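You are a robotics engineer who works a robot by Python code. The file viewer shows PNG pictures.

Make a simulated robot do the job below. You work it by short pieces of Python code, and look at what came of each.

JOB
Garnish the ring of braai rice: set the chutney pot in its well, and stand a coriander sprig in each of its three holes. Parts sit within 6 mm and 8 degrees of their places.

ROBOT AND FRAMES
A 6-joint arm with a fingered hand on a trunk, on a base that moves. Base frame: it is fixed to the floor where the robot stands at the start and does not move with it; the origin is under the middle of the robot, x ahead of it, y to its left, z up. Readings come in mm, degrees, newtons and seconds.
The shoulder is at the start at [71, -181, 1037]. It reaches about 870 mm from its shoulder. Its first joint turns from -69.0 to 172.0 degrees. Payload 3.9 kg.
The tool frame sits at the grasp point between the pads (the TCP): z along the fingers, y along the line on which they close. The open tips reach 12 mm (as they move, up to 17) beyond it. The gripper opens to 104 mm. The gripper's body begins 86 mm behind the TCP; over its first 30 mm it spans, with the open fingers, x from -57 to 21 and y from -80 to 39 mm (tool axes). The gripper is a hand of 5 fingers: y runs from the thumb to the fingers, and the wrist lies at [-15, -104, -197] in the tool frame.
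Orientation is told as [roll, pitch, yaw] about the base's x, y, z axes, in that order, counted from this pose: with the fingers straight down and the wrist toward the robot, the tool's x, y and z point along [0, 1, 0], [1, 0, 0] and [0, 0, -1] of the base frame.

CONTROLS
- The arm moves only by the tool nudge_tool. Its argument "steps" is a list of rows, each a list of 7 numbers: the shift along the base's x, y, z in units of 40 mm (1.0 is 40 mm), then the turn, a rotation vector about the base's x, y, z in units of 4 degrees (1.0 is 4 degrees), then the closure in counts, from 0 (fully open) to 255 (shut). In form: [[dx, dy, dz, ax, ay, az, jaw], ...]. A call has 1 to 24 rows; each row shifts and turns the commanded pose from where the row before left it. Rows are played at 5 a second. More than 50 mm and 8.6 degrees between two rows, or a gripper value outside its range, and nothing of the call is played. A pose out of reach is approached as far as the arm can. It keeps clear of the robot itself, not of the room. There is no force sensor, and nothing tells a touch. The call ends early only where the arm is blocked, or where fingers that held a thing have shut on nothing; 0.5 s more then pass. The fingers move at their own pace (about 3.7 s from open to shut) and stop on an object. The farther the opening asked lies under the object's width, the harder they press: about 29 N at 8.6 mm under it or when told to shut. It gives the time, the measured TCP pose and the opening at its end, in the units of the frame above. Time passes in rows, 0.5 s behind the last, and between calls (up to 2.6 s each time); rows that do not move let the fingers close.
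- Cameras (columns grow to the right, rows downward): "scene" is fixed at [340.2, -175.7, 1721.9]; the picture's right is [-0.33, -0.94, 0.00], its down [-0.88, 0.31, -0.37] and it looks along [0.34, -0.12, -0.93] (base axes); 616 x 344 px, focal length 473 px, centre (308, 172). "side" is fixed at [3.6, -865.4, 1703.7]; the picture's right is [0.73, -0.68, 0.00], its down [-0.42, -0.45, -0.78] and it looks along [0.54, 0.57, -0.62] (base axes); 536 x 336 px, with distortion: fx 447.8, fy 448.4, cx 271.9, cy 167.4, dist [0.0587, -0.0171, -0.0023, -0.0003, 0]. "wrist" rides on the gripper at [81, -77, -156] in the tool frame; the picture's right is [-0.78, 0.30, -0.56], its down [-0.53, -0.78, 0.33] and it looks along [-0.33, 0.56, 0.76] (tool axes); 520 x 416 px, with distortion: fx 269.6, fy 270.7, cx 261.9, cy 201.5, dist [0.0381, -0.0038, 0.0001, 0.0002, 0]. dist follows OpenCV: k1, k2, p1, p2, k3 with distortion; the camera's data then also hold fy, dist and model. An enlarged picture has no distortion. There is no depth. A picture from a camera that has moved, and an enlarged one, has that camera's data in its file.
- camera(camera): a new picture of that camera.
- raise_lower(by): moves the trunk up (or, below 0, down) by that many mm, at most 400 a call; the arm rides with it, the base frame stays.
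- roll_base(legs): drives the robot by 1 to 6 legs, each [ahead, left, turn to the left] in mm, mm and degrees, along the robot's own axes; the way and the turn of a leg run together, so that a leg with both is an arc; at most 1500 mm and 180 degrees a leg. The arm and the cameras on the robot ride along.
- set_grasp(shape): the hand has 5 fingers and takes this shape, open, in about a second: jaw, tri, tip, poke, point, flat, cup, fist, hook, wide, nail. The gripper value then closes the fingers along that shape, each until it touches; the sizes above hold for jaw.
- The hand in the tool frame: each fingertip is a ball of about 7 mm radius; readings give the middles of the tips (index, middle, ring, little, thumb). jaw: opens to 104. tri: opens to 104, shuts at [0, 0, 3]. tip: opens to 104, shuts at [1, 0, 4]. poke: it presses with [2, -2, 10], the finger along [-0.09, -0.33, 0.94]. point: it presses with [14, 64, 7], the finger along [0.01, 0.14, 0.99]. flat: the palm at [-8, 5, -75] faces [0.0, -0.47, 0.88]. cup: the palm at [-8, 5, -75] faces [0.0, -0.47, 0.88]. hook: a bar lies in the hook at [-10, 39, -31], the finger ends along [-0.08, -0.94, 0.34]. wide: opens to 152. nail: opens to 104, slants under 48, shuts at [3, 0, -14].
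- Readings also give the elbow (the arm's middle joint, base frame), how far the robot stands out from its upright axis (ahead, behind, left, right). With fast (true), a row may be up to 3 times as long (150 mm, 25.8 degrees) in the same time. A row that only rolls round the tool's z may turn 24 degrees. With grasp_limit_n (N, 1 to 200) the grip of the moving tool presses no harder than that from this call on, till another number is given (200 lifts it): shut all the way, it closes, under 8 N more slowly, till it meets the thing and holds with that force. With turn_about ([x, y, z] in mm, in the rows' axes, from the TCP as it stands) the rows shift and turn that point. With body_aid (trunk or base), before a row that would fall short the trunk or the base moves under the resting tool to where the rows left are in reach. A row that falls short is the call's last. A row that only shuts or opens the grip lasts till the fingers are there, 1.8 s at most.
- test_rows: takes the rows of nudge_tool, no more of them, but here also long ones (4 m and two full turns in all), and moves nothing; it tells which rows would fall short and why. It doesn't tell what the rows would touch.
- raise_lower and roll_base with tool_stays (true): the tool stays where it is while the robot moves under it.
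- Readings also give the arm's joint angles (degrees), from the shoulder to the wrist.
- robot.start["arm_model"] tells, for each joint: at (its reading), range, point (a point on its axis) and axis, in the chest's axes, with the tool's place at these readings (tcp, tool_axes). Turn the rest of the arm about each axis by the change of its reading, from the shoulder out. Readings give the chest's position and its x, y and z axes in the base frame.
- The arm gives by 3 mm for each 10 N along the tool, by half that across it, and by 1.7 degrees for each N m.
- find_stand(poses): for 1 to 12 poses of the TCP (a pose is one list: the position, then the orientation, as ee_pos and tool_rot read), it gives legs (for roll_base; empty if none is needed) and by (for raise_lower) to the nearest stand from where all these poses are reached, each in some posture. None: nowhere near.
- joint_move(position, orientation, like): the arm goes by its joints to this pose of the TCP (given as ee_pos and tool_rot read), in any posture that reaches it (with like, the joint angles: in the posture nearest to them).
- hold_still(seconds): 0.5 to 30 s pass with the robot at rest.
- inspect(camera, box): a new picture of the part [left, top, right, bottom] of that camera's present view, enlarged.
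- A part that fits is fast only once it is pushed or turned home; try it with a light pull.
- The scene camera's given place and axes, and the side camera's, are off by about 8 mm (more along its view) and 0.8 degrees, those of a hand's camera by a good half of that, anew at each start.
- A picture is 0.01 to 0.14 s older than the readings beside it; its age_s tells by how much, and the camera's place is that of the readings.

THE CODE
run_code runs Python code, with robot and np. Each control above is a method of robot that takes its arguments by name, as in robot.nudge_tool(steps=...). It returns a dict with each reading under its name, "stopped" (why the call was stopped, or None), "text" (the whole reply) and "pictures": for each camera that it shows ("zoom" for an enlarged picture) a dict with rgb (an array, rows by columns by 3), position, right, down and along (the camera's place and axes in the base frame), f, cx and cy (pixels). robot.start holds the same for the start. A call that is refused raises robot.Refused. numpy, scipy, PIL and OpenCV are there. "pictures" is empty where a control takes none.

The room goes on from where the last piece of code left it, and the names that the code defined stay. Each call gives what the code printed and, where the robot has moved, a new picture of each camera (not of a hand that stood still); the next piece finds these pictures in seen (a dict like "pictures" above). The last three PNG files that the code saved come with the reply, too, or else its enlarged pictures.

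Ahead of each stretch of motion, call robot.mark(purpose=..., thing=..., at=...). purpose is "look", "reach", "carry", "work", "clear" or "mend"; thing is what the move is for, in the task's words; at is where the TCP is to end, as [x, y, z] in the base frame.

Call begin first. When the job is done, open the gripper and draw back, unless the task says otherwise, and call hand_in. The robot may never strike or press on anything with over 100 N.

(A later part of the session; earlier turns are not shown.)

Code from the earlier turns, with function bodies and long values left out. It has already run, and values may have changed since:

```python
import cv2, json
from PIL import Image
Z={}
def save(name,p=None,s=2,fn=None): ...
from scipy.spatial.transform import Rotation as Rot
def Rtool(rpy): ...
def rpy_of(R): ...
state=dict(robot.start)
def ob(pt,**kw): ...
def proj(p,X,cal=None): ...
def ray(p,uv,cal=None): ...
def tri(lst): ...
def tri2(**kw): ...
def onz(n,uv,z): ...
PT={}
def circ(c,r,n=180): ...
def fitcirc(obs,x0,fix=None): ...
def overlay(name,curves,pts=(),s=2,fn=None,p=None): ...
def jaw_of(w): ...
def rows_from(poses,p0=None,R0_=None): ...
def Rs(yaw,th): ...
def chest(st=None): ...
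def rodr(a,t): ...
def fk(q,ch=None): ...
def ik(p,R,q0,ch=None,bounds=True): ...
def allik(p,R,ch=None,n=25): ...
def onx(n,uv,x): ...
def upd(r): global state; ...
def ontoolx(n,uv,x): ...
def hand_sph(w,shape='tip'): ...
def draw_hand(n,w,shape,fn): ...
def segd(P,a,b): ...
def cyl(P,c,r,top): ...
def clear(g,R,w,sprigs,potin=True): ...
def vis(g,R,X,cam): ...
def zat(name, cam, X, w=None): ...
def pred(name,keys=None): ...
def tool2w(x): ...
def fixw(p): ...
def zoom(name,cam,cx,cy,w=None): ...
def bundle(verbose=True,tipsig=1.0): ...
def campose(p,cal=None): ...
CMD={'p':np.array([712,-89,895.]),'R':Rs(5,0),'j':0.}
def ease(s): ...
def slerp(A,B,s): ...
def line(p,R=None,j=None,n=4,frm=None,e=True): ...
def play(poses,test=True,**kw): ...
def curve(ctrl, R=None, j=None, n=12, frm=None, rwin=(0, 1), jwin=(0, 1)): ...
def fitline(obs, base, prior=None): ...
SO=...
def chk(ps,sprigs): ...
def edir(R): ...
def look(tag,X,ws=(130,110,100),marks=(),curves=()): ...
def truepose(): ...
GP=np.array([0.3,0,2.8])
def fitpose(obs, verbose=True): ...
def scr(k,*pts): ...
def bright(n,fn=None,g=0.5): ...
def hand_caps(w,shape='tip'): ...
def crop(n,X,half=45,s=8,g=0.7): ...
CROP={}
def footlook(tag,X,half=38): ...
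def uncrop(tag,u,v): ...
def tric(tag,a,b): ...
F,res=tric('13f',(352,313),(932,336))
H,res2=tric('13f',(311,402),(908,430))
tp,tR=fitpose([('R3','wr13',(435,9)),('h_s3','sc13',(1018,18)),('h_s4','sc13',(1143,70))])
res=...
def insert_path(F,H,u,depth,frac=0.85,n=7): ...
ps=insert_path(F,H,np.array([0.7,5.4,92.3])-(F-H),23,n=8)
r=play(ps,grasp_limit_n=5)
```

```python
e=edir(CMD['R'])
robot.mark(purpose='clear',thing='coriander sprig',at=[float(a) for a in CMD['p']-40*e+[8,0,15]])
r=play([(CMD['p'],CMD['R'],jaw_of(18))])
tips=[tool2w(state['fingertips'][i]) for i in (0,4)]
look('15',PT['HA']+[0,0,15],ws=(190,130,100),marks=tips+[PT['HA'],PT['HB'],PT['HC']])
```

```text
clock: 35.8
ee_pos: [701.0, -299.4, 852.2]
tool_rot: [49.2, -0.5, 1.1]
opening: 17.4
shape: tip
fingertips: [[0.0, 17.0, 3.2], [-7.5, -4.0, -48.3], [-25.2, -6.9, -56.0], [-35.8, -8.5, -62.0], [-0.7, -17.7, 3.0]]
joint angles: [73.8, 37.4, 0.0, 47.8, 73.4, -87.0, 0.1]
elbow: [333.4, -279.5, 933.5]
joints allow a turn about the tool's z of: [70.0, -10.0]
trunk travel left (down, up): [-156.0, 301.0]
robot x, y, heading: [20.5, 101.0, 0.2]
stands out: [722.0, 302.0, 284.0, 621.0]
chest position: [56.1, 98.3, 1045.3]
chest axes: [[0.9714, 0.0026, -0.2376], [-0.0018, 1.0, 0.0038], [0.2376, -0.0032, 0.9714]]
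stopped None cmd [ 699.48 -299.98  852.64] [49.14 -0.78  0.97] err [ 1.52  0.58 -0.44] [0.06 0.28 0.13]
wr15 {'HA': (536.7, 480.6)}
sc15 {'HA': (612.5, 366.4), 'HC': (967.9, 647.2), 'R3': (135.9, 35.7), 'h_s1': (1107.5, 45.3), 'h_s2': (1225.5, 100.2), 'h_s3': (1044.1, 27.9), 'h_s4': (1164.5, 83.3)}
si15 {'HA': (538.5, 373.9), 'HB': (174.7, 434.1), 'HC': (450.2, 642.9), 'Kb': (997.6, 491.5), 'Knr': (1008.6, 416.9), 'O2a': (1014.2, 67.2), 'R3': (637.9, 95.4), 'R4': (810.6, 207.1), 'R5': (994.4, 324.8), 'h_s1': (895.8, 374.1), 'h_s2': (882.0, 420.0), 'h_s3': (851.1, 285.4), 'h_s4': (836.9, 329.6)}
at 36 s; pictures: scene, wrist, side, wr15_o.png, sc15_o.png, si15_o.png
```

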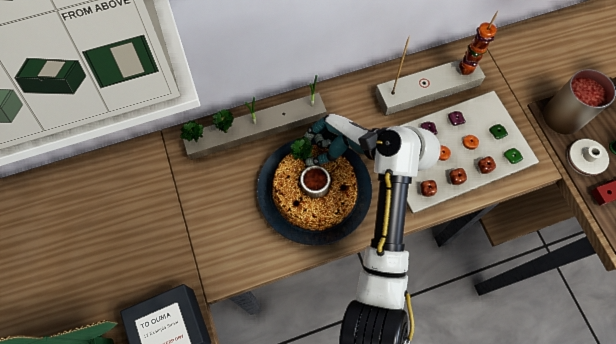

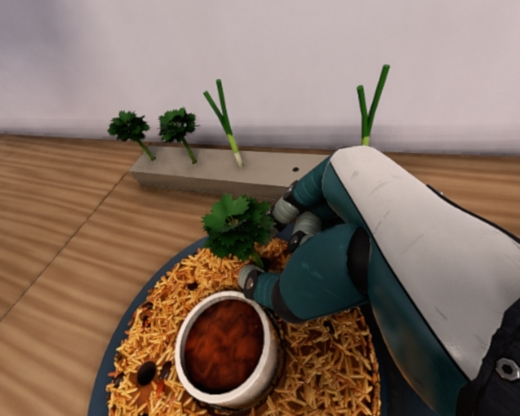

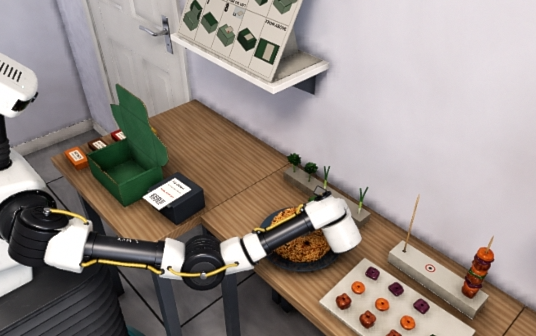

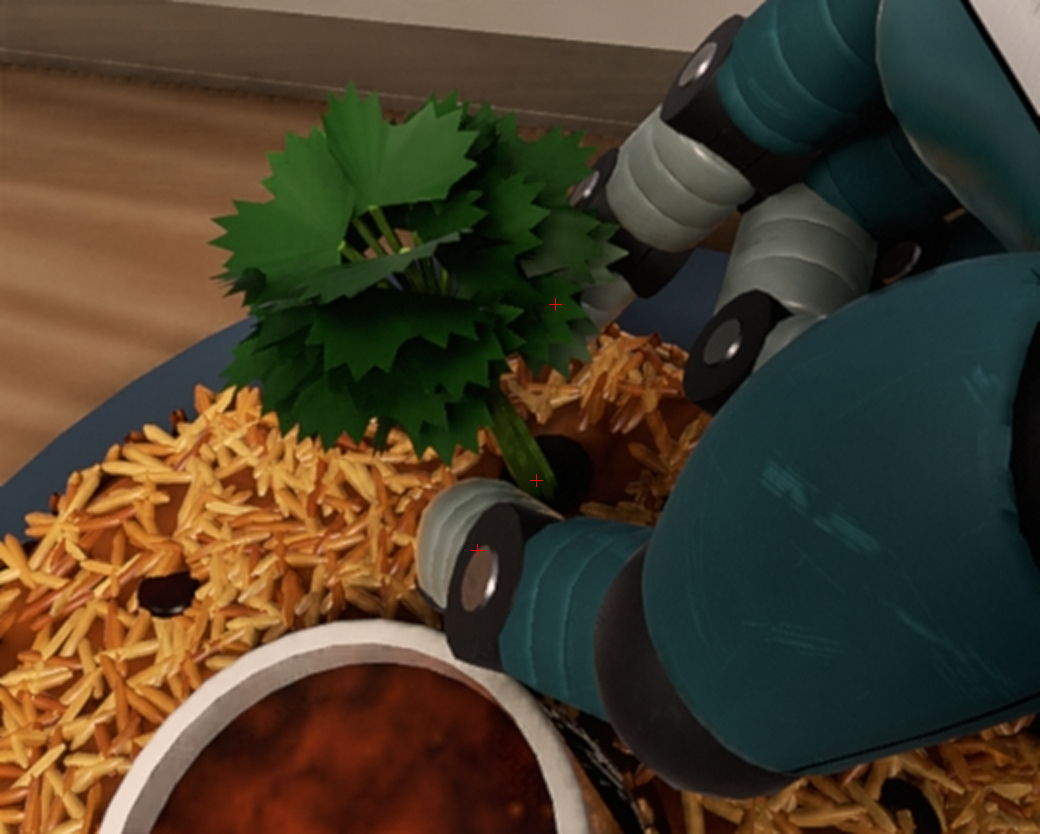

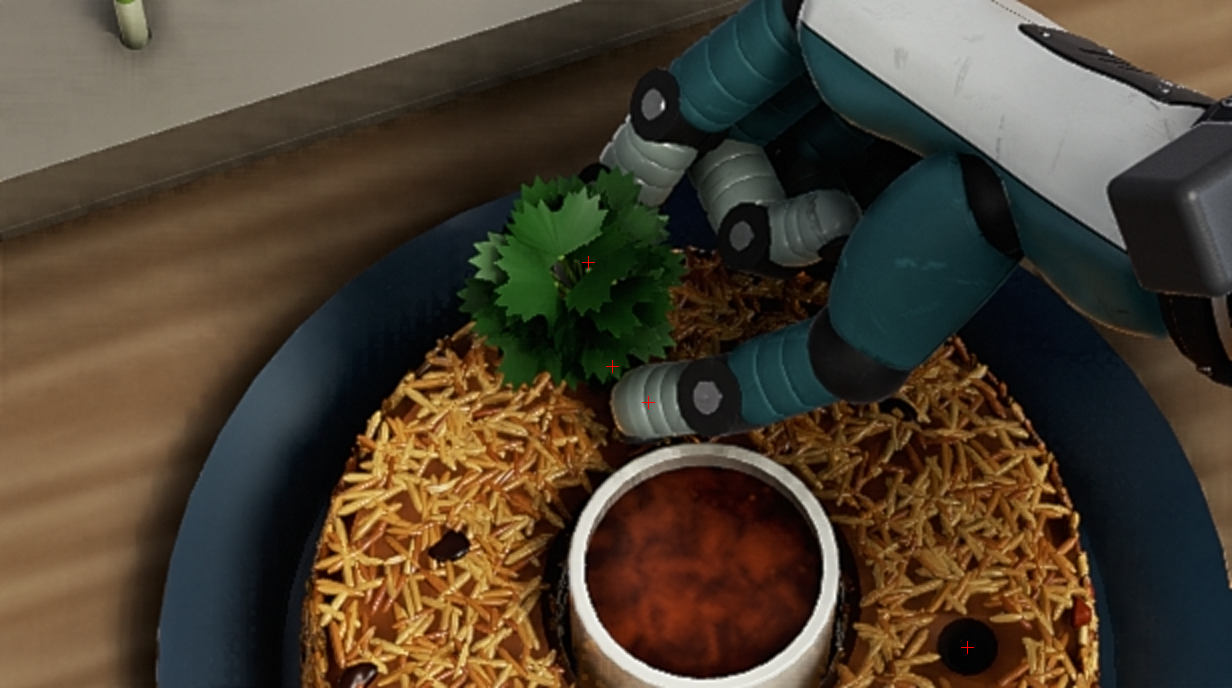

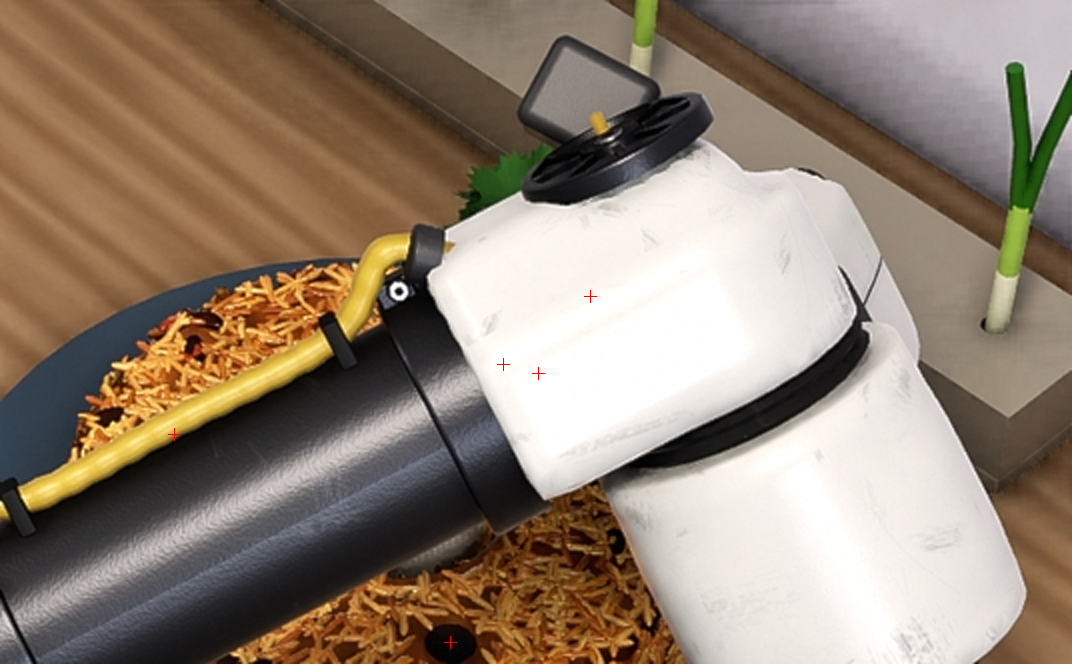

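```python
zoom('wr15b','wrist',300,130,200); save('wr15b'); pred('wr15b')
zoom('wr15c','wrist',165,360,110); save('wr15c'); pred('wr15c')
zat('sc15b','scene',PT['HA']+[0,0,55],103); bright('sc15b',g=0.7)
```

```text
wr15b {'Kfr': (987.4, 559.5), 'Knr': (969.8, 758.7), 'O1a': (22.6, 217.7), 'O1b': (90.4, 157.4), 'O2a': (825.9, 191.8), 'O2b': (961.2, 85.6), 'R3': (212.7, 596.8), 'R4': (497.1, 618.1), 'R5': (834.4, 642.1)}
wr15c {'HB': (324.8, 543.9)}
at 36 s; pictures: wr15b.png, wr15c.png, sc15b_b.png
```

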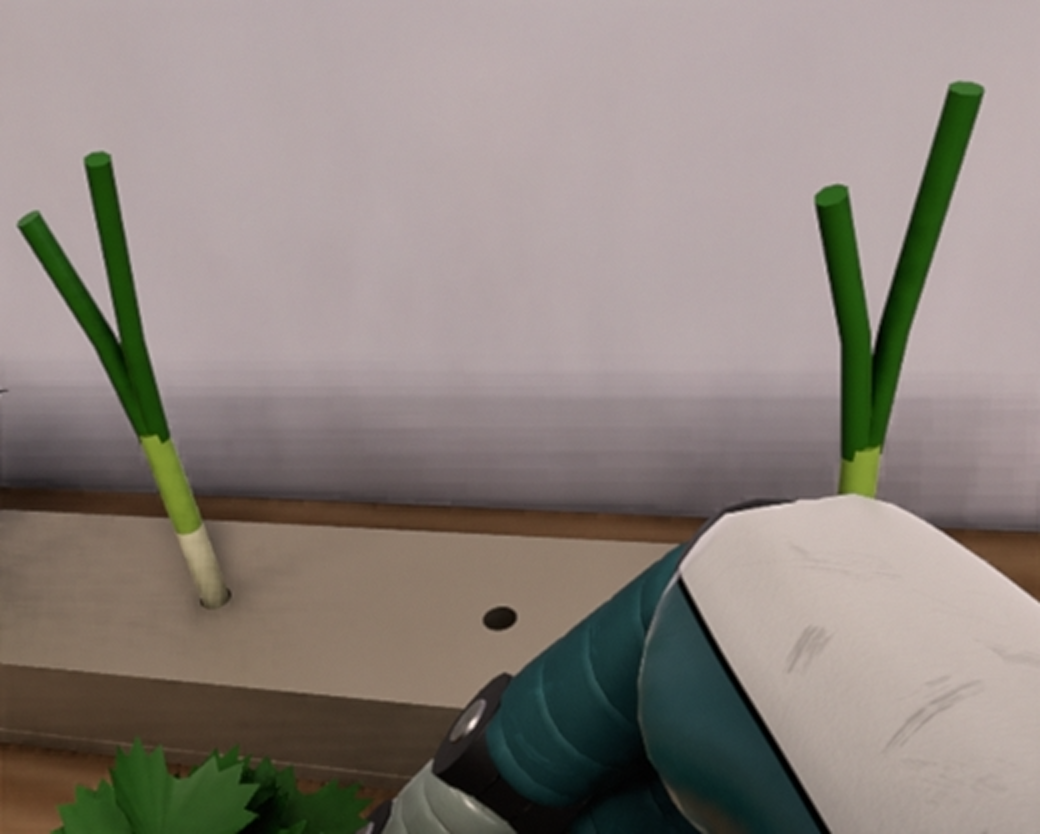

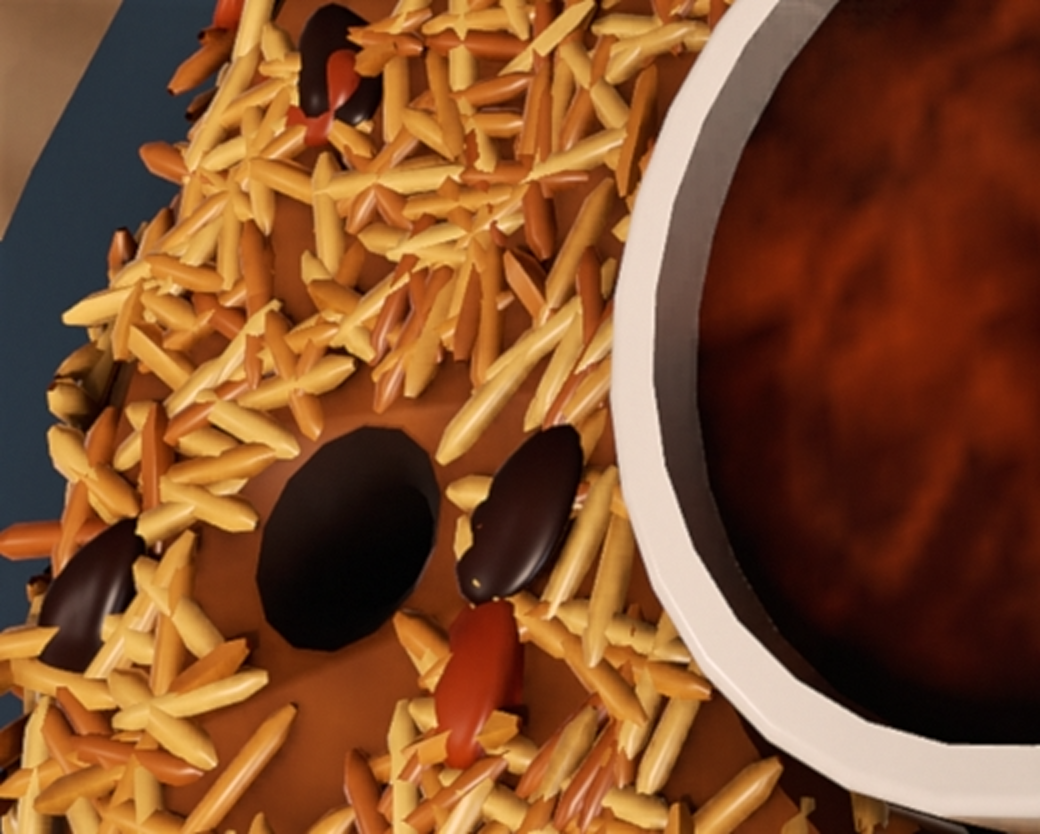

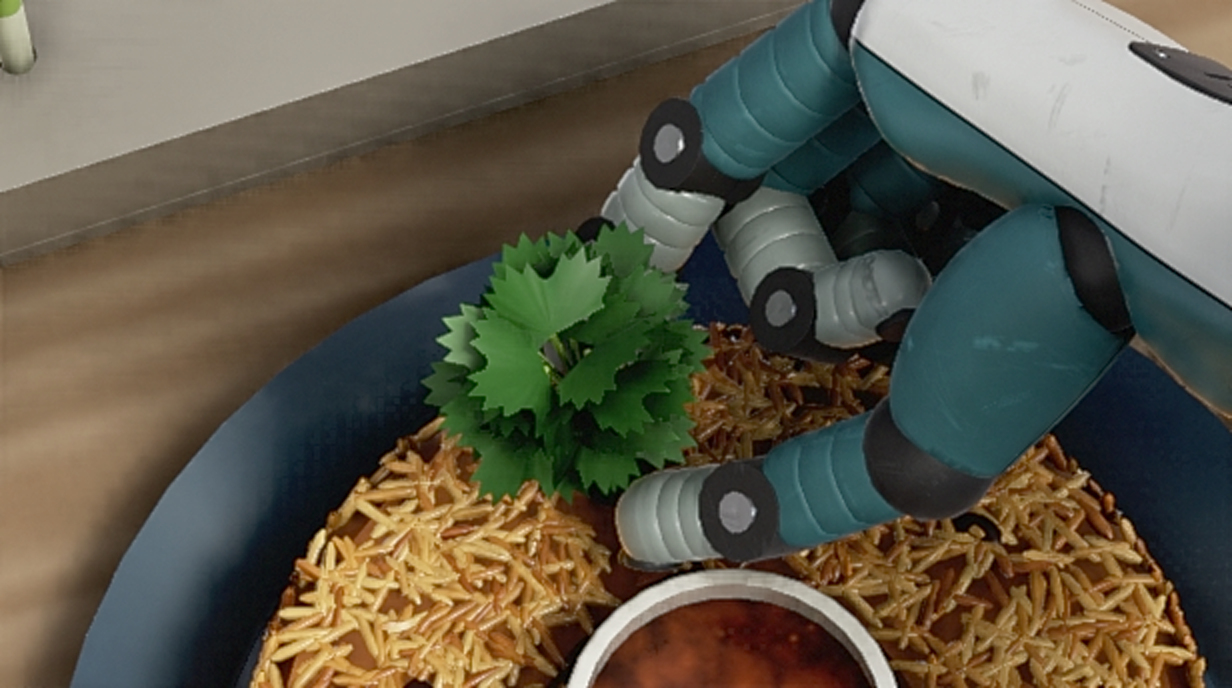

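```python
ob('O1a',wr15b=(29,219)); ob('O1b',wr15b=(97,158)); ob('O2a',wr15b=(832,195)); ob('O2b',wr15b=(966,88.5)); ob('R3',wr15b=(215.5,597)); ob('R4',wr15b=(500,618)); ob('HB',wr15c=(349,538)); ob('R4',sc13=(406,18))
ob('h_s3',sc15=(1043,37)); ob('h_s4',sc15=(1164,91))
bundle()
C=(PT['HA']+PT['HB']+PT['HC'])/3
tp,tR=truepose(); print('true-cmd',tp-CMD['p'])
L=[]
for nm,kw in [('leafbase',dict(wr15=(374,208),sc15b=(553,338))),('b2',dict(wr15=(342,246),sc15b=(548,369))),('b3',dict(wr15=(404,252),sc15b=(587,353)))]:
    X,res=tri2(**kw); print(nm,X-PT['HA'],res); L.append(X)
print(np.mean(L,0)-PT['HA'])
for nm,kw in [('leafbase',dict(wr9=(326,196),sc9=(574,195))),('b2',dict(wr9=(289,232),sc9=(560,205)))]:
    X,res=tri2(**kw); print('in rack',nm,X-PT['R4'],res)
```

```text
cost 81.25536162843886
scene [-3.29  1.56  5.16  0.08  0.08  0.08] [0.78 0.85 0.93 0.06 0.05 0.07]
side [ 0.68 -4.48 -5.59  0.18 -0.13 -0.04] [1.09 1.06 1.24 0.05 0.05 0.06]
wrist [ 0.23 -0.29  3.14 -0.01  0.25  0.09] [0.39 0.37 0.51 0.07 0.07 0.08]
HA [ 700.45 -295.84  832.78] [0.42 0.32 0.48]
HB [ 615.22 -246.28  832.72] [0.42 0.33 0.48]
HC [ 614.82 -344.96  832.75] [0.42 0.34 0.49]
Kb [ 798.2  -378.44  782.04] [0.6  0.36 0.64]
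Kbl [798.76 -69.6  782.39] [0.63 0.44 0.69]
Kfl [848.16 -69.16 810.96] [0.65 0.45 0.51]
Kfr [ 847.13 -378.65  810.98] [0.53 0.37 0.5 ]
Knl [798.36 -69.08 810.96] [0.56 0.41 0.5 ]
Knr [ 797.51 -378.38  810.83] [0.51 0.36 0.5 ]
R1 [823.33 -93.85 810.85] [0.56 0.4  0.5 ]
R2 [ 823.19 -158.94  810.92] [0.51 0.37 0.5 ]
R3 [ 822.89 -223.81  810.95] [0.49 0.36 0.5 ]
R4 [ 822.64 -288.72  810.92] [0.47 0.34 0.49]
R5 [ 822.55 -353.79  811.02] [0.52 0.36 0.5 ]
h_s1 [ -25.33    0.42 -115.42] [0.29 0.32 0.43]
h_s2 [ -25.37  -24.2  -133.62] [0.3  0.32 0.45]
h_s3 [  -0.92    0.38 -115.45] [0.3  0.32 0.42]
h_s4 [  -1.07  -24.29 -134.12] [0.31 0.32 0.44]
pose 0 [-0.41  0.07  0.29  0.02  0.02  0.05] rep [-1.93  1.    0.23] [ 0.    0.07 -0.  ]
pose 2 [-0.02 -0.37 -0.86  0.09  0.02 -0.01] rep [-0.56 -0.74 -0.86] [ 0.04  0.01 -0.02]
pose 3 [-0.25 -0.02  0.13 -0.1  -0.09 -0.02] rep [-1.37  0.93 -0.92] [-0.13 -0.17  0.03]
pose 4 [-0.21 -0.41  0.09 -0.   -0.05  0.04] rep [-1.   -1.72  0.28] [-0.16 -0.13  0.05]
pose 6 [-1.02  0.02 -0.1  -0.02  0.03 -0.03] rep [-1.86  0.54  0.03] [-0.05 -0.09  0.03]
pose 9 [-0.81  0.13 -0.05  0.   -0.08  0.02] rep [-1.81  0.45  0.14] [ 0.05 -0.22  0.04]
pose 10 [ 0.18  0.06  0.49 -0.08  0.01 -0.03] rep [0.08 0.49 0.58] [-0.18  0.04 -0.09]
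pose 11 [ 1.04  0.05  0.25 -0.03  0.05 -0.05] rep [ 2.12 -0.56  1.02] [-0.17 -0.04 -0.2 ]
pose 13 [ 0.93  0.11 -0.24 -0.04 -0.   -0.04] rep [ 1.32  0.74 -0.48] [-0.11 -0.13 -0.16]
pose 14 [-0.32  0.69  0.01 -0.03 -0.07 -0.08] rep [-1.52  1.55  0.41] [ 0.01 -0.14 -0.22]
pose 16 [-1.12  0.4   0.58 -0.1  -0.12 -0.17] rep [-1.84  1.26  2.03] [-0.18 -0.14 -0.24]
{'pot': array([715.88, -87.08, 844.  ,  27.93])}
res tip1 si_h [ 1.69 -1.05]
res tip3 si_h [-0.7  -0.78]
res tip4 si_h [ 0.36 -1.23]
res tip0 wr_t [1.3  0.01]
res tip1 wr_t [ 1.85 -0.97]
res tip2 wr_t [2.18 0.26]
res tip1 si2 [-0.73  0.11]
res tip0 wr4 [-1.3   0.82]
res pot wr3 [-0.05  0.08  0.17 -0.36 -0.09 -0.75]
true-cmd [0.4  0.98 0.14]
leafbase [ 4.04  9.47 54.37] [0.11 0.11]
b2 [-0.56 11.93 53.11] [0.08 0.08]
b3 [ 0.47  4.87 52.14] [0.04 0.04]
[ 1.32  8.75 53.21]
in rack leafbase [ 5.25 -2.62 62.54] [0.42 0.42]
in rack b2 [ 4.09  1.96 63.02] [0.56 0.56]
at 36 s; pictures: none, as the robot has not moved
```

```python
zat('wr15d','wrist',PT['HA']+[0,0,15],88)
p=dict(Z['wr15d']); p['rgb']=(255*(p['rgb']/255.)**0.5).astype(np.uint8)
H=PT['HA']; d=np.array([0.24,0.97,0]); foot=H+[0,0,-29.5]-1.5*d; top=H+[0,0,53.2]+8*d
overlay('wr15d',[circ(H,6.5),circ(H-[0,0,3],4.5),np.array([foot,top])],[H],p=p)
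p=dict(Z['wr9d']); p['rgb']=(255*(p['rgb']/255.)**0.45).astype(np.uint8)
overlay('wr9d',[circ(H,6.5),circ(H-[0,0,3],4.5)],[H],p=p)
```

```text
at 36 s; pictures: wr15d_o.png, wr9d_o.png
```

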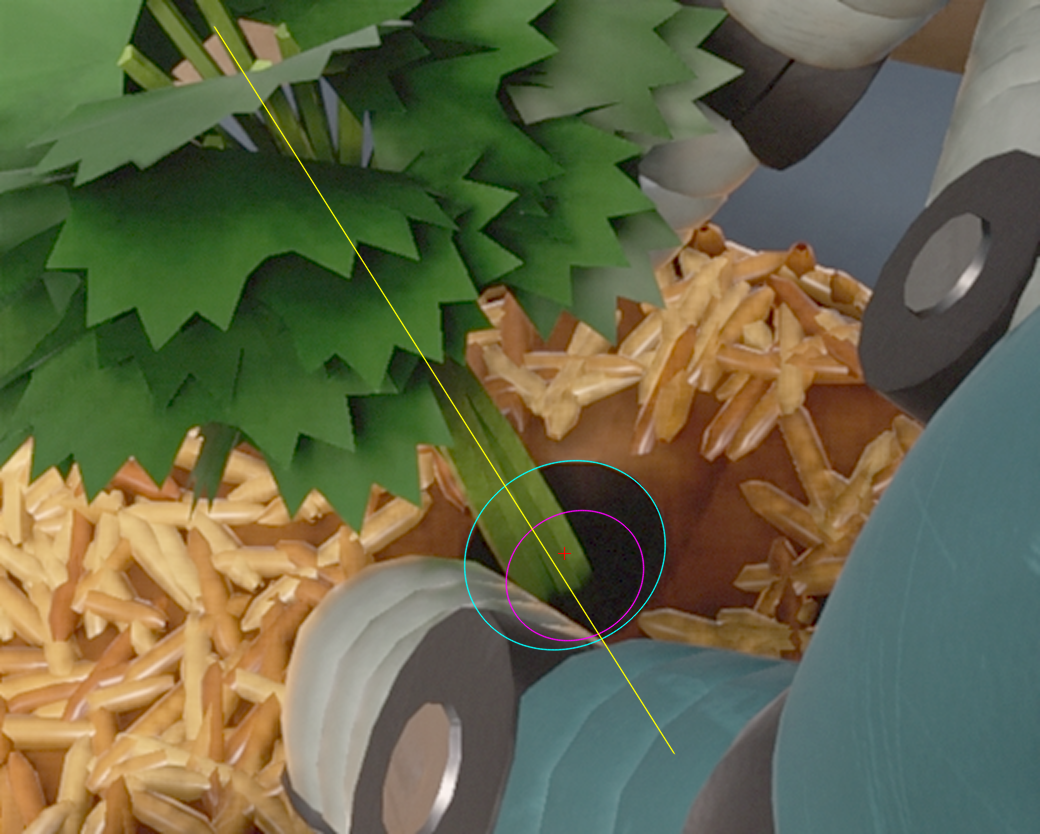

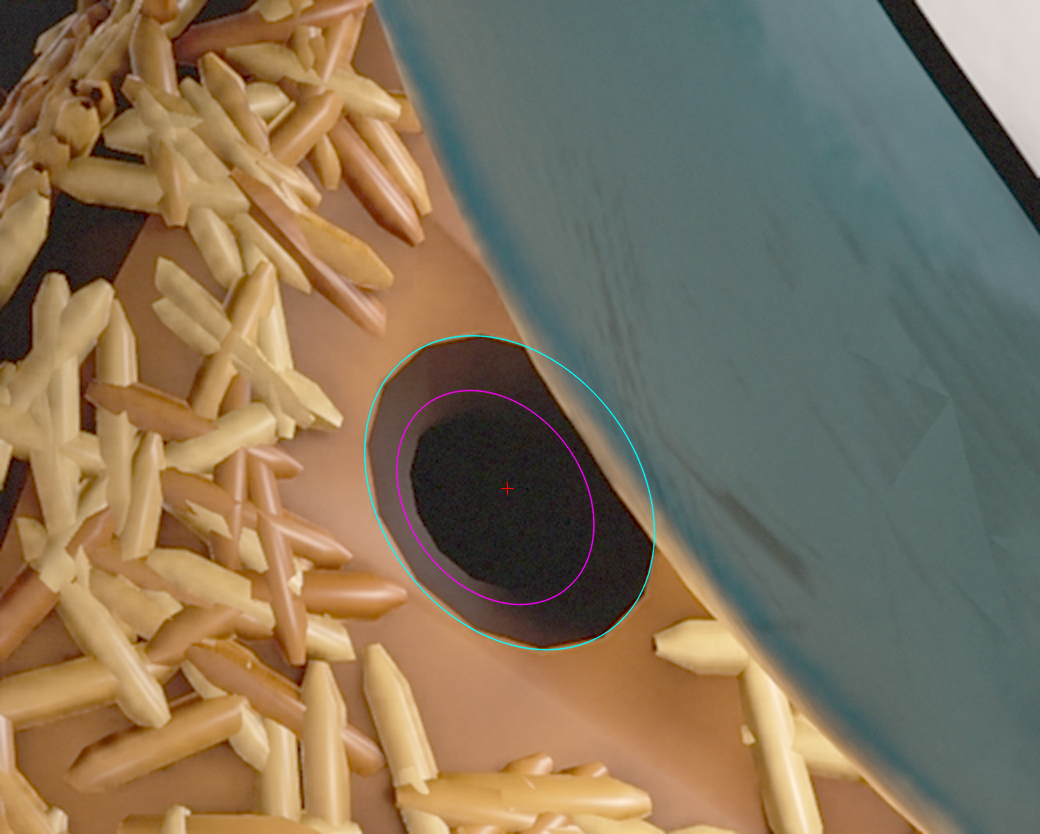

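```python
ST={k:fitline(SO[k],PT[k])[:2] for k in SO}
e0=edir(CMD['R']); p0=CMD['p'].copy()
Rg=Rs(-75,45); g2=ST['R2'][0]+ST['R2'][1]*19.5; e=edir(Rg); off=np.array([0.6,0.7,0])
pre=g2-Rg@GP-26*e+[0,0,7]-off
ps=curve([p0-34*e0+[8,0,4],p0-52*e0+[30,0,45],[770,-300,932],[772,-215,925],pre-22*e+[0,0,25],pre],R=Rg,j=jaw_of(26),n=24,rwin=(0.17,0.9),jwin=(0.15,0.5))
chk(ps,['R1','R2','HA']); print(max(np.linalg.norm(r[3:6])*4 for r in rows_from(ps)))
print(robot.test_rows(steps=rows_from(ps))['text'])
print(clear(g2,Rg,26,['R1','HA']))
```

```text
[ 699.87 -301.58  852.84] 18 {'wall': 149, 'onion': 77, 'sprig': 2, 'rack': 79, 'ring': 8, 'pot': 2} [ 75.  37.  45.  73. -87.  -2.] 0.0
[ 701.04 -306.15  853.54] 18 {'wall': 147, 'onion': 77, 'sprig': 3, 'rack': 78, 'ring': 8, 'pot': 5} [ 78.  37.  41.  72. -87.  -4.] 0.0
[ 703.09 -313.32  855.09] 18 {'wall': 145, 'onion': 74, 'sprig': 3, 'rack': 77, 'ring': 10, 'pot': 10} [ 83.  37.  33.  70. -87.  -8.] 0.0
[ 706.21 -322.48  858.18] 18 {'wall': 142, 'onion': 70, 'sprig': 5, 'rack': 76, 'ring': 13, 'pot': 17} [ 90.  36.  22.  66. -86. -14.] 3.1
[ 710.71 -332.51  863.93] 18 {'wall': 138, 'onion': 65, 'sprig': 9, 'rack': 75, 'ring': 19, 'pot': 27} [ 90.  37.  22.  65. -85. -14.] 9.3
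[ 716.77 -341.19  873.64] 18 {'wall': 132, 'onion': 60, 'sprig': 13, 'rack': 77, 'ring': 29, 'pot': 40} [ 91.  37.  22.  65. -85. -13.] 15.6
[ 724.63 -345.29  886.93] 19 {'wall': 124, 'onion': 56, 'sprig': 16, 'rack': 84, 'ring': 42, 'pot': 53} [ 93.  37.  21.  63. -83. -10.] 12.8
[ 735.01 -341.34  900.3 ] 20 {'wall': 116, 'onion': 48, 'sprig': 16, 'rack': 91, 'ring': 55, 'pot': 65} [ 95.  36.  21.  60. -80.  -6.] 4.1
[ 745.86 -330.93  911.28] 22 {'wall': 107, 'onion': 40, 'sprig': 18, 'rack': 97, 'ring': 67, 'pot': 76} [ 83.  35.  42.  60. -80.  10.] 0.0
[ 756.09 -316.81  920.  ] 23 {'wall': 100, 'onion': 38, 'sprig': 24, 'rack': 102, 'ring': 76, 'pot': 87} [ 77.  34.  55.  56. -77.  23.] 0.0
[ 764.05 -299.43  926.05] 25 {'wall': 94, 'onion': 43, 'sprig': 32, 'rack': 107, 'ring': 83, 'pot': 95} [ 72.  32.  65.  49. -75.  34.] 0.0
[ 768.96 -279.89  928.85] 26 {'wall': 91, 'onion': 54, 'sprig': 37, 'rack': 109, 'ring': 87, 'pot': 96} [ 69.  29.  73.  39. -75.  44.] 0.0
[ 770.94 -259.63  928.66] 26 {'wall': 92, 'onion': 43, 'sprig': 28, 'rack': 109, 'ring': 84, 'pot': 90} [ 66.  24.  79.  29. -76.  53.] 0.0
[ 771.43 -239.79  925.64] 26 {'wall': 94, 'onion': 32, 'sprig': 25, 'rack': 106, 'ring': 80, 'pot': 87} [ 64.  19.  83.  18. -78.  60.] 0.0
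[ 771.91 -221.54  918.82] 26 {'wall': 96, 'onion': 26, 'sprig': 21, 'rack': 99, 'ring': 74, 'pot': 83} [ 63.  14.  85.   7. -78.  65.] 0.0
[ 772.36 -206.23  908.2 ] 26 {'wall': 97, 'onion': 28, 'sprig': 21, 'rack': 89, 'ring': 64, 'pot': 76} [ 62.   9.  85.  -4. -78.  70.] 0.0
[ 772.75 -194.77  894.97] 26 {'wall': 98, 'onion': 29, 'sprig': 23, 'rack': 76, 'ring': 52, 'pot': 67} [ 60.   4.  84. -13. -77.  75.] 0.0
[ 774.09 -186.18  881.41] 26 {'wall': 99, 'onion': 31, 'sprig': 28, 'rack': 63, 'ring': 42, 'pot': 62} [ 60.   1.  82. -21. -76.  80.] 0.0
[ 777.32 -179.45  869.08] 26 {'wall': 97, 'onion': 33, 'sprig': 19, 'rack': 50, 'ring': 37, 'pot': 62} [ 60.  -2.  79. -28. -75.  85.] 0.0
[ 781.79 -174.62  858.54] 26 {'wall': 93, 'onion': 31, 'sprig': 14, 'rack': 39, 'ring': 33, 'pot': 63} [ 59.  -3.  76. -30. -73.  88.] 0.0
[ 786.59 -171.46  850.16] 26 {'wall': 88, 'onion': 29, 'sprig': 11, 'rack': 30, 'ring': 31, 'pot': 65} [ 59.  -3.  75. -31. -72.  89.] 0.0
[ 790.82 -169.59  844.11] 26 {'wall': 84, 'onion': 27, 'sprig': 9, 'rack': 24, 'ring': 29, 'pot': 68} [ 59.  -3.  73. -31. -70.  89.] 0.0
[ 793.72 -168.63  840.43] 26 {'wall': 81, 'onion': 25, 'sprig': 9, 'rack': 20, 'ring': 27, 'pot': 69} [ 60.  -3.  72. -31. -70.  90.] 0.0
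[ 794.76 -168.34  839.18] 26 {'wall': 80, 'onion': 25, 'sprig': 9, 'rack': 19, 'ring': 27, 'pot': 70} [ 60.  -3.  71. -31. -69.  90.] 0.0
6.50022538529123
would fall short: row 4, 5, 6 (row 4: the arm is stretched; short by 6.0 mm and 0.0 degrees; another posture of the arm reaches the last pose; with body_aid the robot looks for a place from which the rows are in reach)
fingertips at the last pose, as now bent (base frame): [[802.0, -184.0, 836.0], [755.0, -175.0, 868.0], [738.0, -176.0, 861.0], [726.0, -178.0, 858.0], [793.0, -151.0, 837.0]]
{'wall': 54, 'onion': 13, 'sprig': 15, 'rack': 11, 'ring': 41, 'pot': 92}
at 36 s; pictures: scene, wrist, side
```

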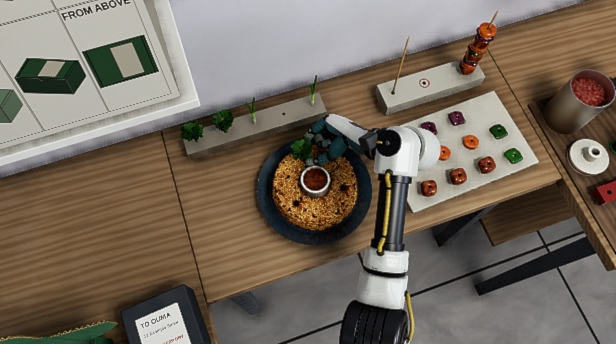

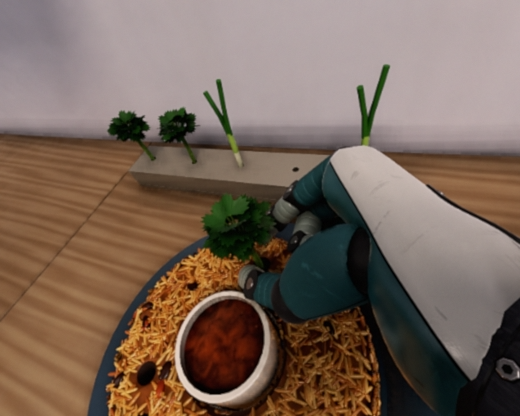

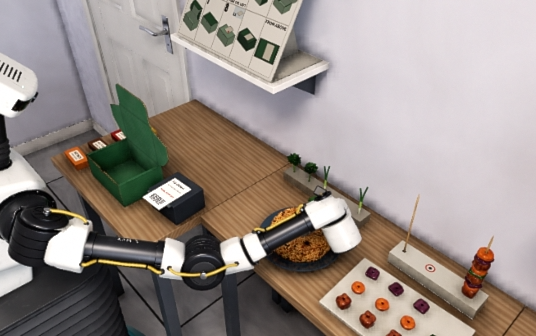

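```python
def reprof(ps,R1,Ls,fs):
    P=np.array([CMD['p']]+[p[0] for p in ps]); L=np.cumsum(np.linalg.norm(np.diff(P,axis=0),axis=1))
    return [(p,slerp(CMD['R'],R1,np.interp(l,Ls,fs)),j) for (p,R,j),l in zip(ps,L)]
ps=curve([p0-32*e0+[3,0,4],p0-48*e0+[12,0,48],[750,-295,928],[770,-215,918],pre-22*e+[0,0,25],pre],R=Rg,j=jaw_of(26),n=22,jwin=(0.15,0.5))
ps=reprof(ps,Rg,[0,6,45,220],[0,0,0.2,1])
chk(ps,['R1','R2','HA']); print(max(np.linalg.norm(r[3:6])*4 for r in rows_from(ps)))
ok=min(min(clear(p+R@GP,R,104*(1-j/255),['R1','R2','HA']).values()) for p,R,j in ps)>=2
if ok:
    robot.mark(purpose='reach',thing='second coriander sprig',at=[float(a) for a in g2-Rg@GP])
    r=play(ps)
    if r:
        tips=[tool2w(state['fingertips'][i]) for i in (0,4)]
        look('16',g2-10*e,ws=(170,130,110),marks=tips+[g2])
```

```text
[ 699.66 -301.83  852.89] 18 {'wall': 149, 'onion': 78, 'sprig': 3, 'rack': 79, 'ring': 8, 'pot': 2} [ 75.  37.  45.  73. -87.  -2.] 0.0
[ 700.23 -307.11  853.82] 18 {'wall': 148, 'onion': 78, 'sprig': 3, 'rack': 79, 'ring': 9, 'pot': 4} [ 76.  38.  43.  73. -87.  -3.] 0.0
[ 701.26 -315.3   856.04] 18 {'wall': 149, 'onion': 77, 'sprig': 4, 'rack': 80, 'ring': 11, 'pot': 8} [ 73.  39.  47.  73. -85.   1.] 0.0
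[ 702.89 -325.46  860.81] 18 {'wall': 149, 'onion': 76, 'sprig': 5, 'rack': 82, 'ring': 16, 'pot': 15} [ 70.  40.  53.  73. -82.   7.] 0.0
[ 705.29 -335.4   869.98] 18 {'wall': 149, 'onion': 77, 'sprig': 6, 'rack': 87, 'ring': 25, 'pot': 25} [ 67.  42.  59.  71. -79.  14.] 0.0
[ 708.61 -341.47  884.19] 19 {'wall': 148, 'onion': 78, 'sprig': 8, 'rack': 95, 'ring': 39, 'pot': 38} [ 65.  42.  65.  68. -76.  22.] 0.0
[ 716.08 -338.79  899.6 ] 20 {'wall': 143, 'onion': 71, 'sprig': 7, 'rack': 101, 'ring': 55, 'pot': 52} [ 63.  42.  71.  62. -74.  32.] 0.0
[ 726.38 -327.48  910.84] 21 {'wall': 135, 'onion': 63, 'sprig': 5, 'rack': 105, 'ring': 66, 'pot': 63} [ 62.  39.  77.  53. -74.  42.] 0.0
[ 737.05 -312.19  918.4 ] 23 {'wall': 126, 'onion': 59, 'sprig': 11, 'rack': 107, 'ring': 74, 'pot': 75} [ 61.  35.  82.  42. -74.  51.] 0.0
[ 746.55 -294.23  922.96] 24 {'wall': 119, 'onion': 59, 'sprig': 24, 'rack': 108, 'ring': 77, 'pot': 77} [ 61.  29.  85.  29. -76.  59.] 0.0
[ 754.29 -274.56  924.34] 26 {'wall': 114, 'onion': 65, 'sprig': 19, 'rack': 108, 'ring': 79, 'pot': 76} [ 61.  23.  86.  16. -78.  65.] 0.0
[ 760.18 -254.26  922.91] 26 {'wall': 110, 'onion': 53, 'sprig': 12, 'rack': 105, 'ring': 78, 'pot': 74} [ 62.  16.  86.   2. -80.  71.] 0.0
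[ 764.88 -234.44  918.58] 26 {'wall': 107, 'onion': 41, 'sprig': 13, 'rack': 101, 'ring': 74, 'pot': 72} [ 63.   9.  85. -11. -81.  76.] 0.0
[ 768.6  -216.38  910.56] 26 {'wall': 106, 'onion': 36, 'sprig': 24, 'rack': 93, 'ring': 66, 'pot': 72} [ 63.   3.  82. -22. -80.  82.] 0.0
[ 771.   -201.43  899.  ] 26 {'wall': 104, 'onion': 34, 'sprig': 32, 'rack': 81, 'ring': 56, 'pot': 70} [ 62.   1.  81. -26. -79.  84.] 0.0
[ 772.36 -190.3   885.35] 26 {'wall': 102, 'onion': 33, 'sprig': 29, 'rack': 67, 'ring': 45, 'pot': 65} [ 61.  -1.  80. -27. -77.  85.] 0.0
[ 775.46 -181.84  872.24] 26 {'wall': 99, 'onion': 34, 'sprig': 21, 'rack': 54, 'ring': 38, 'pot': 62} [ 60.  -2.  79. -29. -76.  86.] 0.0
[ 780.23 -175.84  860.76] 26 {'wall': 94, 'onion': 32, 'sprig': 15, 'rack': 41, 'ring': 34, 'pot': 63} [ 59.  -3.  77. -30. -74.  87.] 0.0
[ 785.56 -171.99  851.49] 26 {'wall': 89, 'onion': 30, 'sprig': 11, 'rack': 31, 'ring': 31, 'pot': 65} [ 59.  -3.  75. -31. -72.  88.] 0.0
[ 790.3  -169.78  844.73] 26 {'wall': 84, 'onion': 27, 'sprig': 9, 'rack': 25, 'ring': 29, 'pot': 67} [ 59.  -3.  73. -31. -71.  89.] 0.0
[ 793.58 -168.67  840.6 ] 26 {'wall': 81, 'onion': 25, 'sprig': 9, 'rack': 20, 'ring': 27, 'pot': 69} [ 60.  -3.  72. -31. -70.  90.] 0.0
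[ 794.76 -168.34  839.18] 26 {'wall': 80, 'onion': 25, 'sprig': 9, 'rack': 19, 'ring': 27, 'pot': 70} [ 60.  -3.  71. -31. -69.  90.] 0.0
7.3710655832231256
clock: 41.3
ee_pos: [793.4, -169.1, 839.6]
tool_rot: [45.0, 0.0, -74.9]
opening: 23.7
shape: tip
fingertips: [[0.0, 20.3, 4.4], [-8.0, -3.8, -46.5], [-25.7, -7.4, -54.9], [-35.8, -8.5, -62.0], [0.1, -20.0, 3.1]]
joint angles: [59.7, -3.6, 0.0, 71.9, -31.6, -69.6, 89.9]
elbow: [352.8, -56.9, 830.2]
joints allow a turn about the tool's z of: [80.0, -180.0]
trunk travel left (down, up): [-156.0, 301.0]
robot x, y, heading: [20.5, 101.0, 0.2]
stands out: [794.0, 302.0, 284.0, 332.0]
chest position: [56.7, 100.2, 1045.9]
chest axes: [[0.9713, 0.0021, -0.2378], [-0.0017, 1.0, 0.0019], [0.2378, -0.0015, 0.9713]]
stopped None cmd [ 794.76 -168.34  839.18] [ 45.   0. -75.] err [-1.36 -0.76  0.42] [ 0.  -0.   0.1]
wr16 {'R2': (460.4, 492.3), 'R3': (719.0, 134.4)}
sc16 {'Knl': (236.4, 563.0), 'O1a': (783.7, 72.4), 'O1b': (861.1, 23.1), 'R1': (316.6, 433.1), 'R2': (596.4, 346.3), 'R3': (871.0, 261.8), 'R4': (1141.6, 178.5), 'h_s1': (873.4, 621.0), 'h_s3': (816.9, 520.0), 'h_s4': (736.4, 611.4), 'Kfl': (182.3, 372.1), 'Kbl': (267.8, 611.1)}
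si16 {'Knl': (299.6, 262.9), 'O1a': (695.6, 214.0), 'O1b': (742.2, 214.3), 'O2a': (1039.1, 427.0), 'R1': (404.9, 265.0), 'R2': (546.9, 356.3), 'R3': (695.9, 452.4), 'R4': (853.4, 554.2), 'R5': (1020.9, 661.6), 'h_s1': (358.5, 360.6), 'h_s2': (263.8, 322.2), 'h_s3': (389.4, 282.9), 'h_s4': (294.1, 244.1), 'pot': (153.8, 315.6), 'Kfl': (404.6, 200.6), 'Kbl': (300.3, 329.1)}
at 41 s; pictures: scene, wrist, side, wr16_o.png, sc16_o.png, si16_o.png
```

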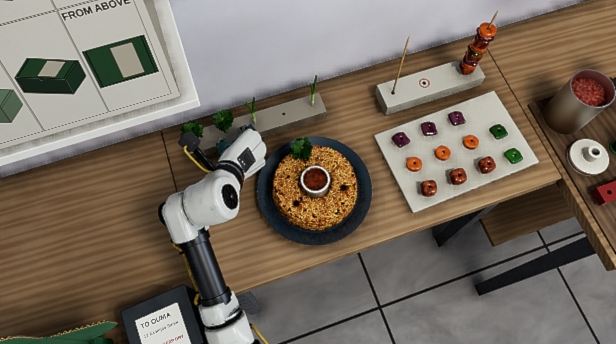

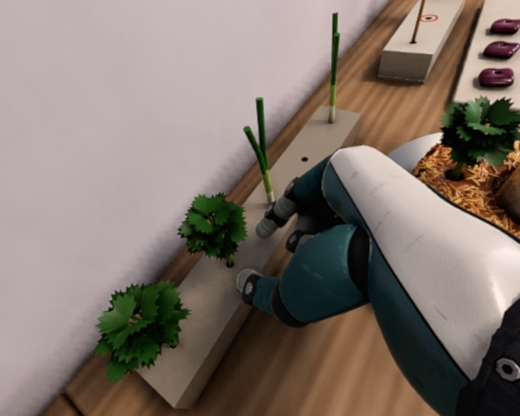

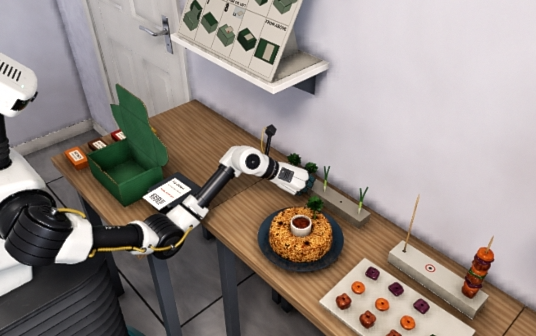

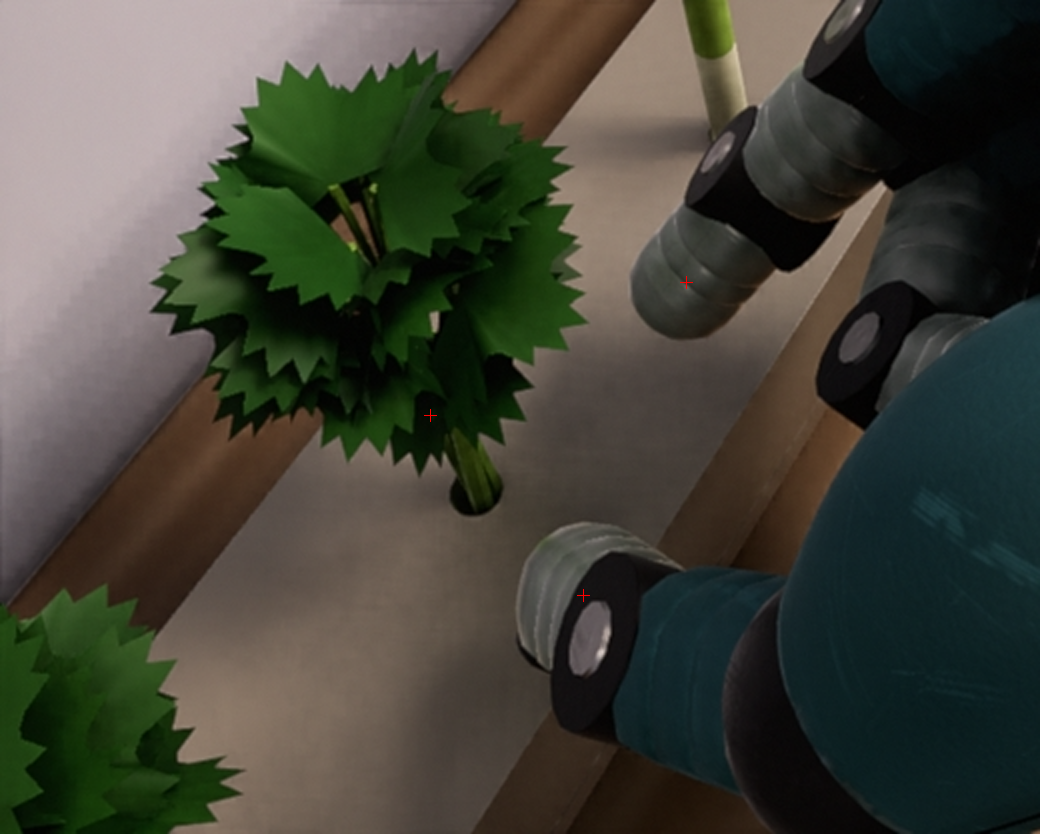

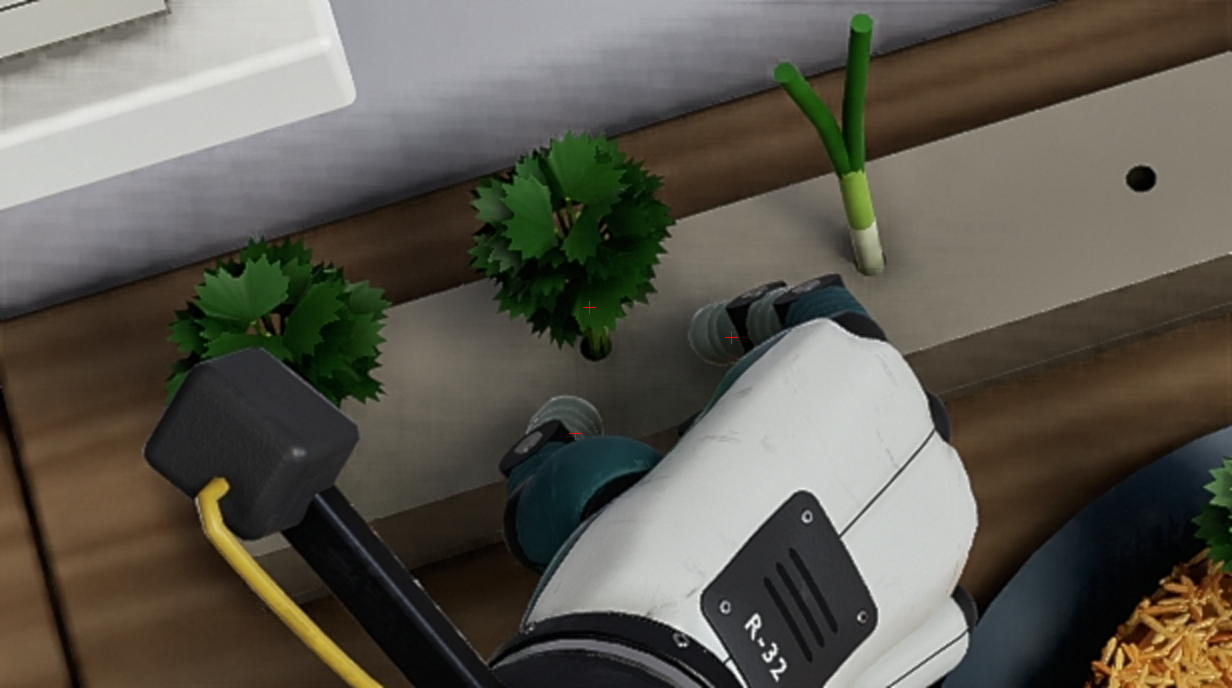

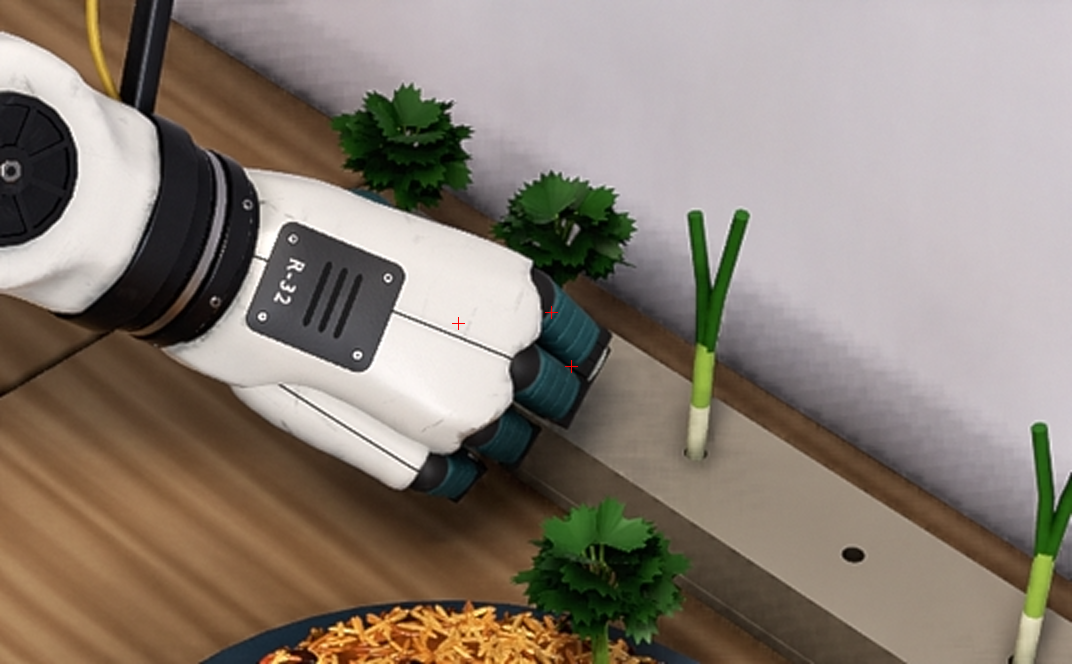

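```python
tp,tR=fitpose(scr('sc16',(863,617),None,(807,516),(726,607))+scr('si16',(357.5,355),(262.5,316.5),(388.5,278),(293,239))+[('R2','wr16',(476,492))])
zat('wr16b','wrist',PT['HA']+[0,0,30],120); bright('wr16b',g=0.7); pred('wr16b')
zat('si16b','side',PT['HA']+[0,0,20],90); save('si16b'); pred('si16b')
zat('sc16b','scene',PT['HA']+[0,0,20],103); save('sc16b'); pred('sc16b')
```

```text
d [ 1.34  1.36  0.51 -0.05 -0.06 -0.1 ] maxres 0.17468730856309622 true [ 794.74 -167.74  840.11] true-cmd [-0.02  0.6   0.93] [-0.05 -0.06 -0.  ]
wr16b {'HA': (473.7, 687.3)}
si16b {'HA': (526.7, 397.2), 'HB': (117.8, 464.7), 'Kb': (1042.6, 529.3), 'Knr': (1055.0, 445.5), 'O2a': (1061.6, 52.8), 'R3': (638.2, 84.1), 'R4': (832.5, 209.6), 'R5': (1039.1, 342.1)}
sc16b {'HA': (617.4, 390.0), 'h_s1': (20.5, 426.0)}
at 41 s; pictures: wr16b_b.png, si16b.png, sc16b.png
```

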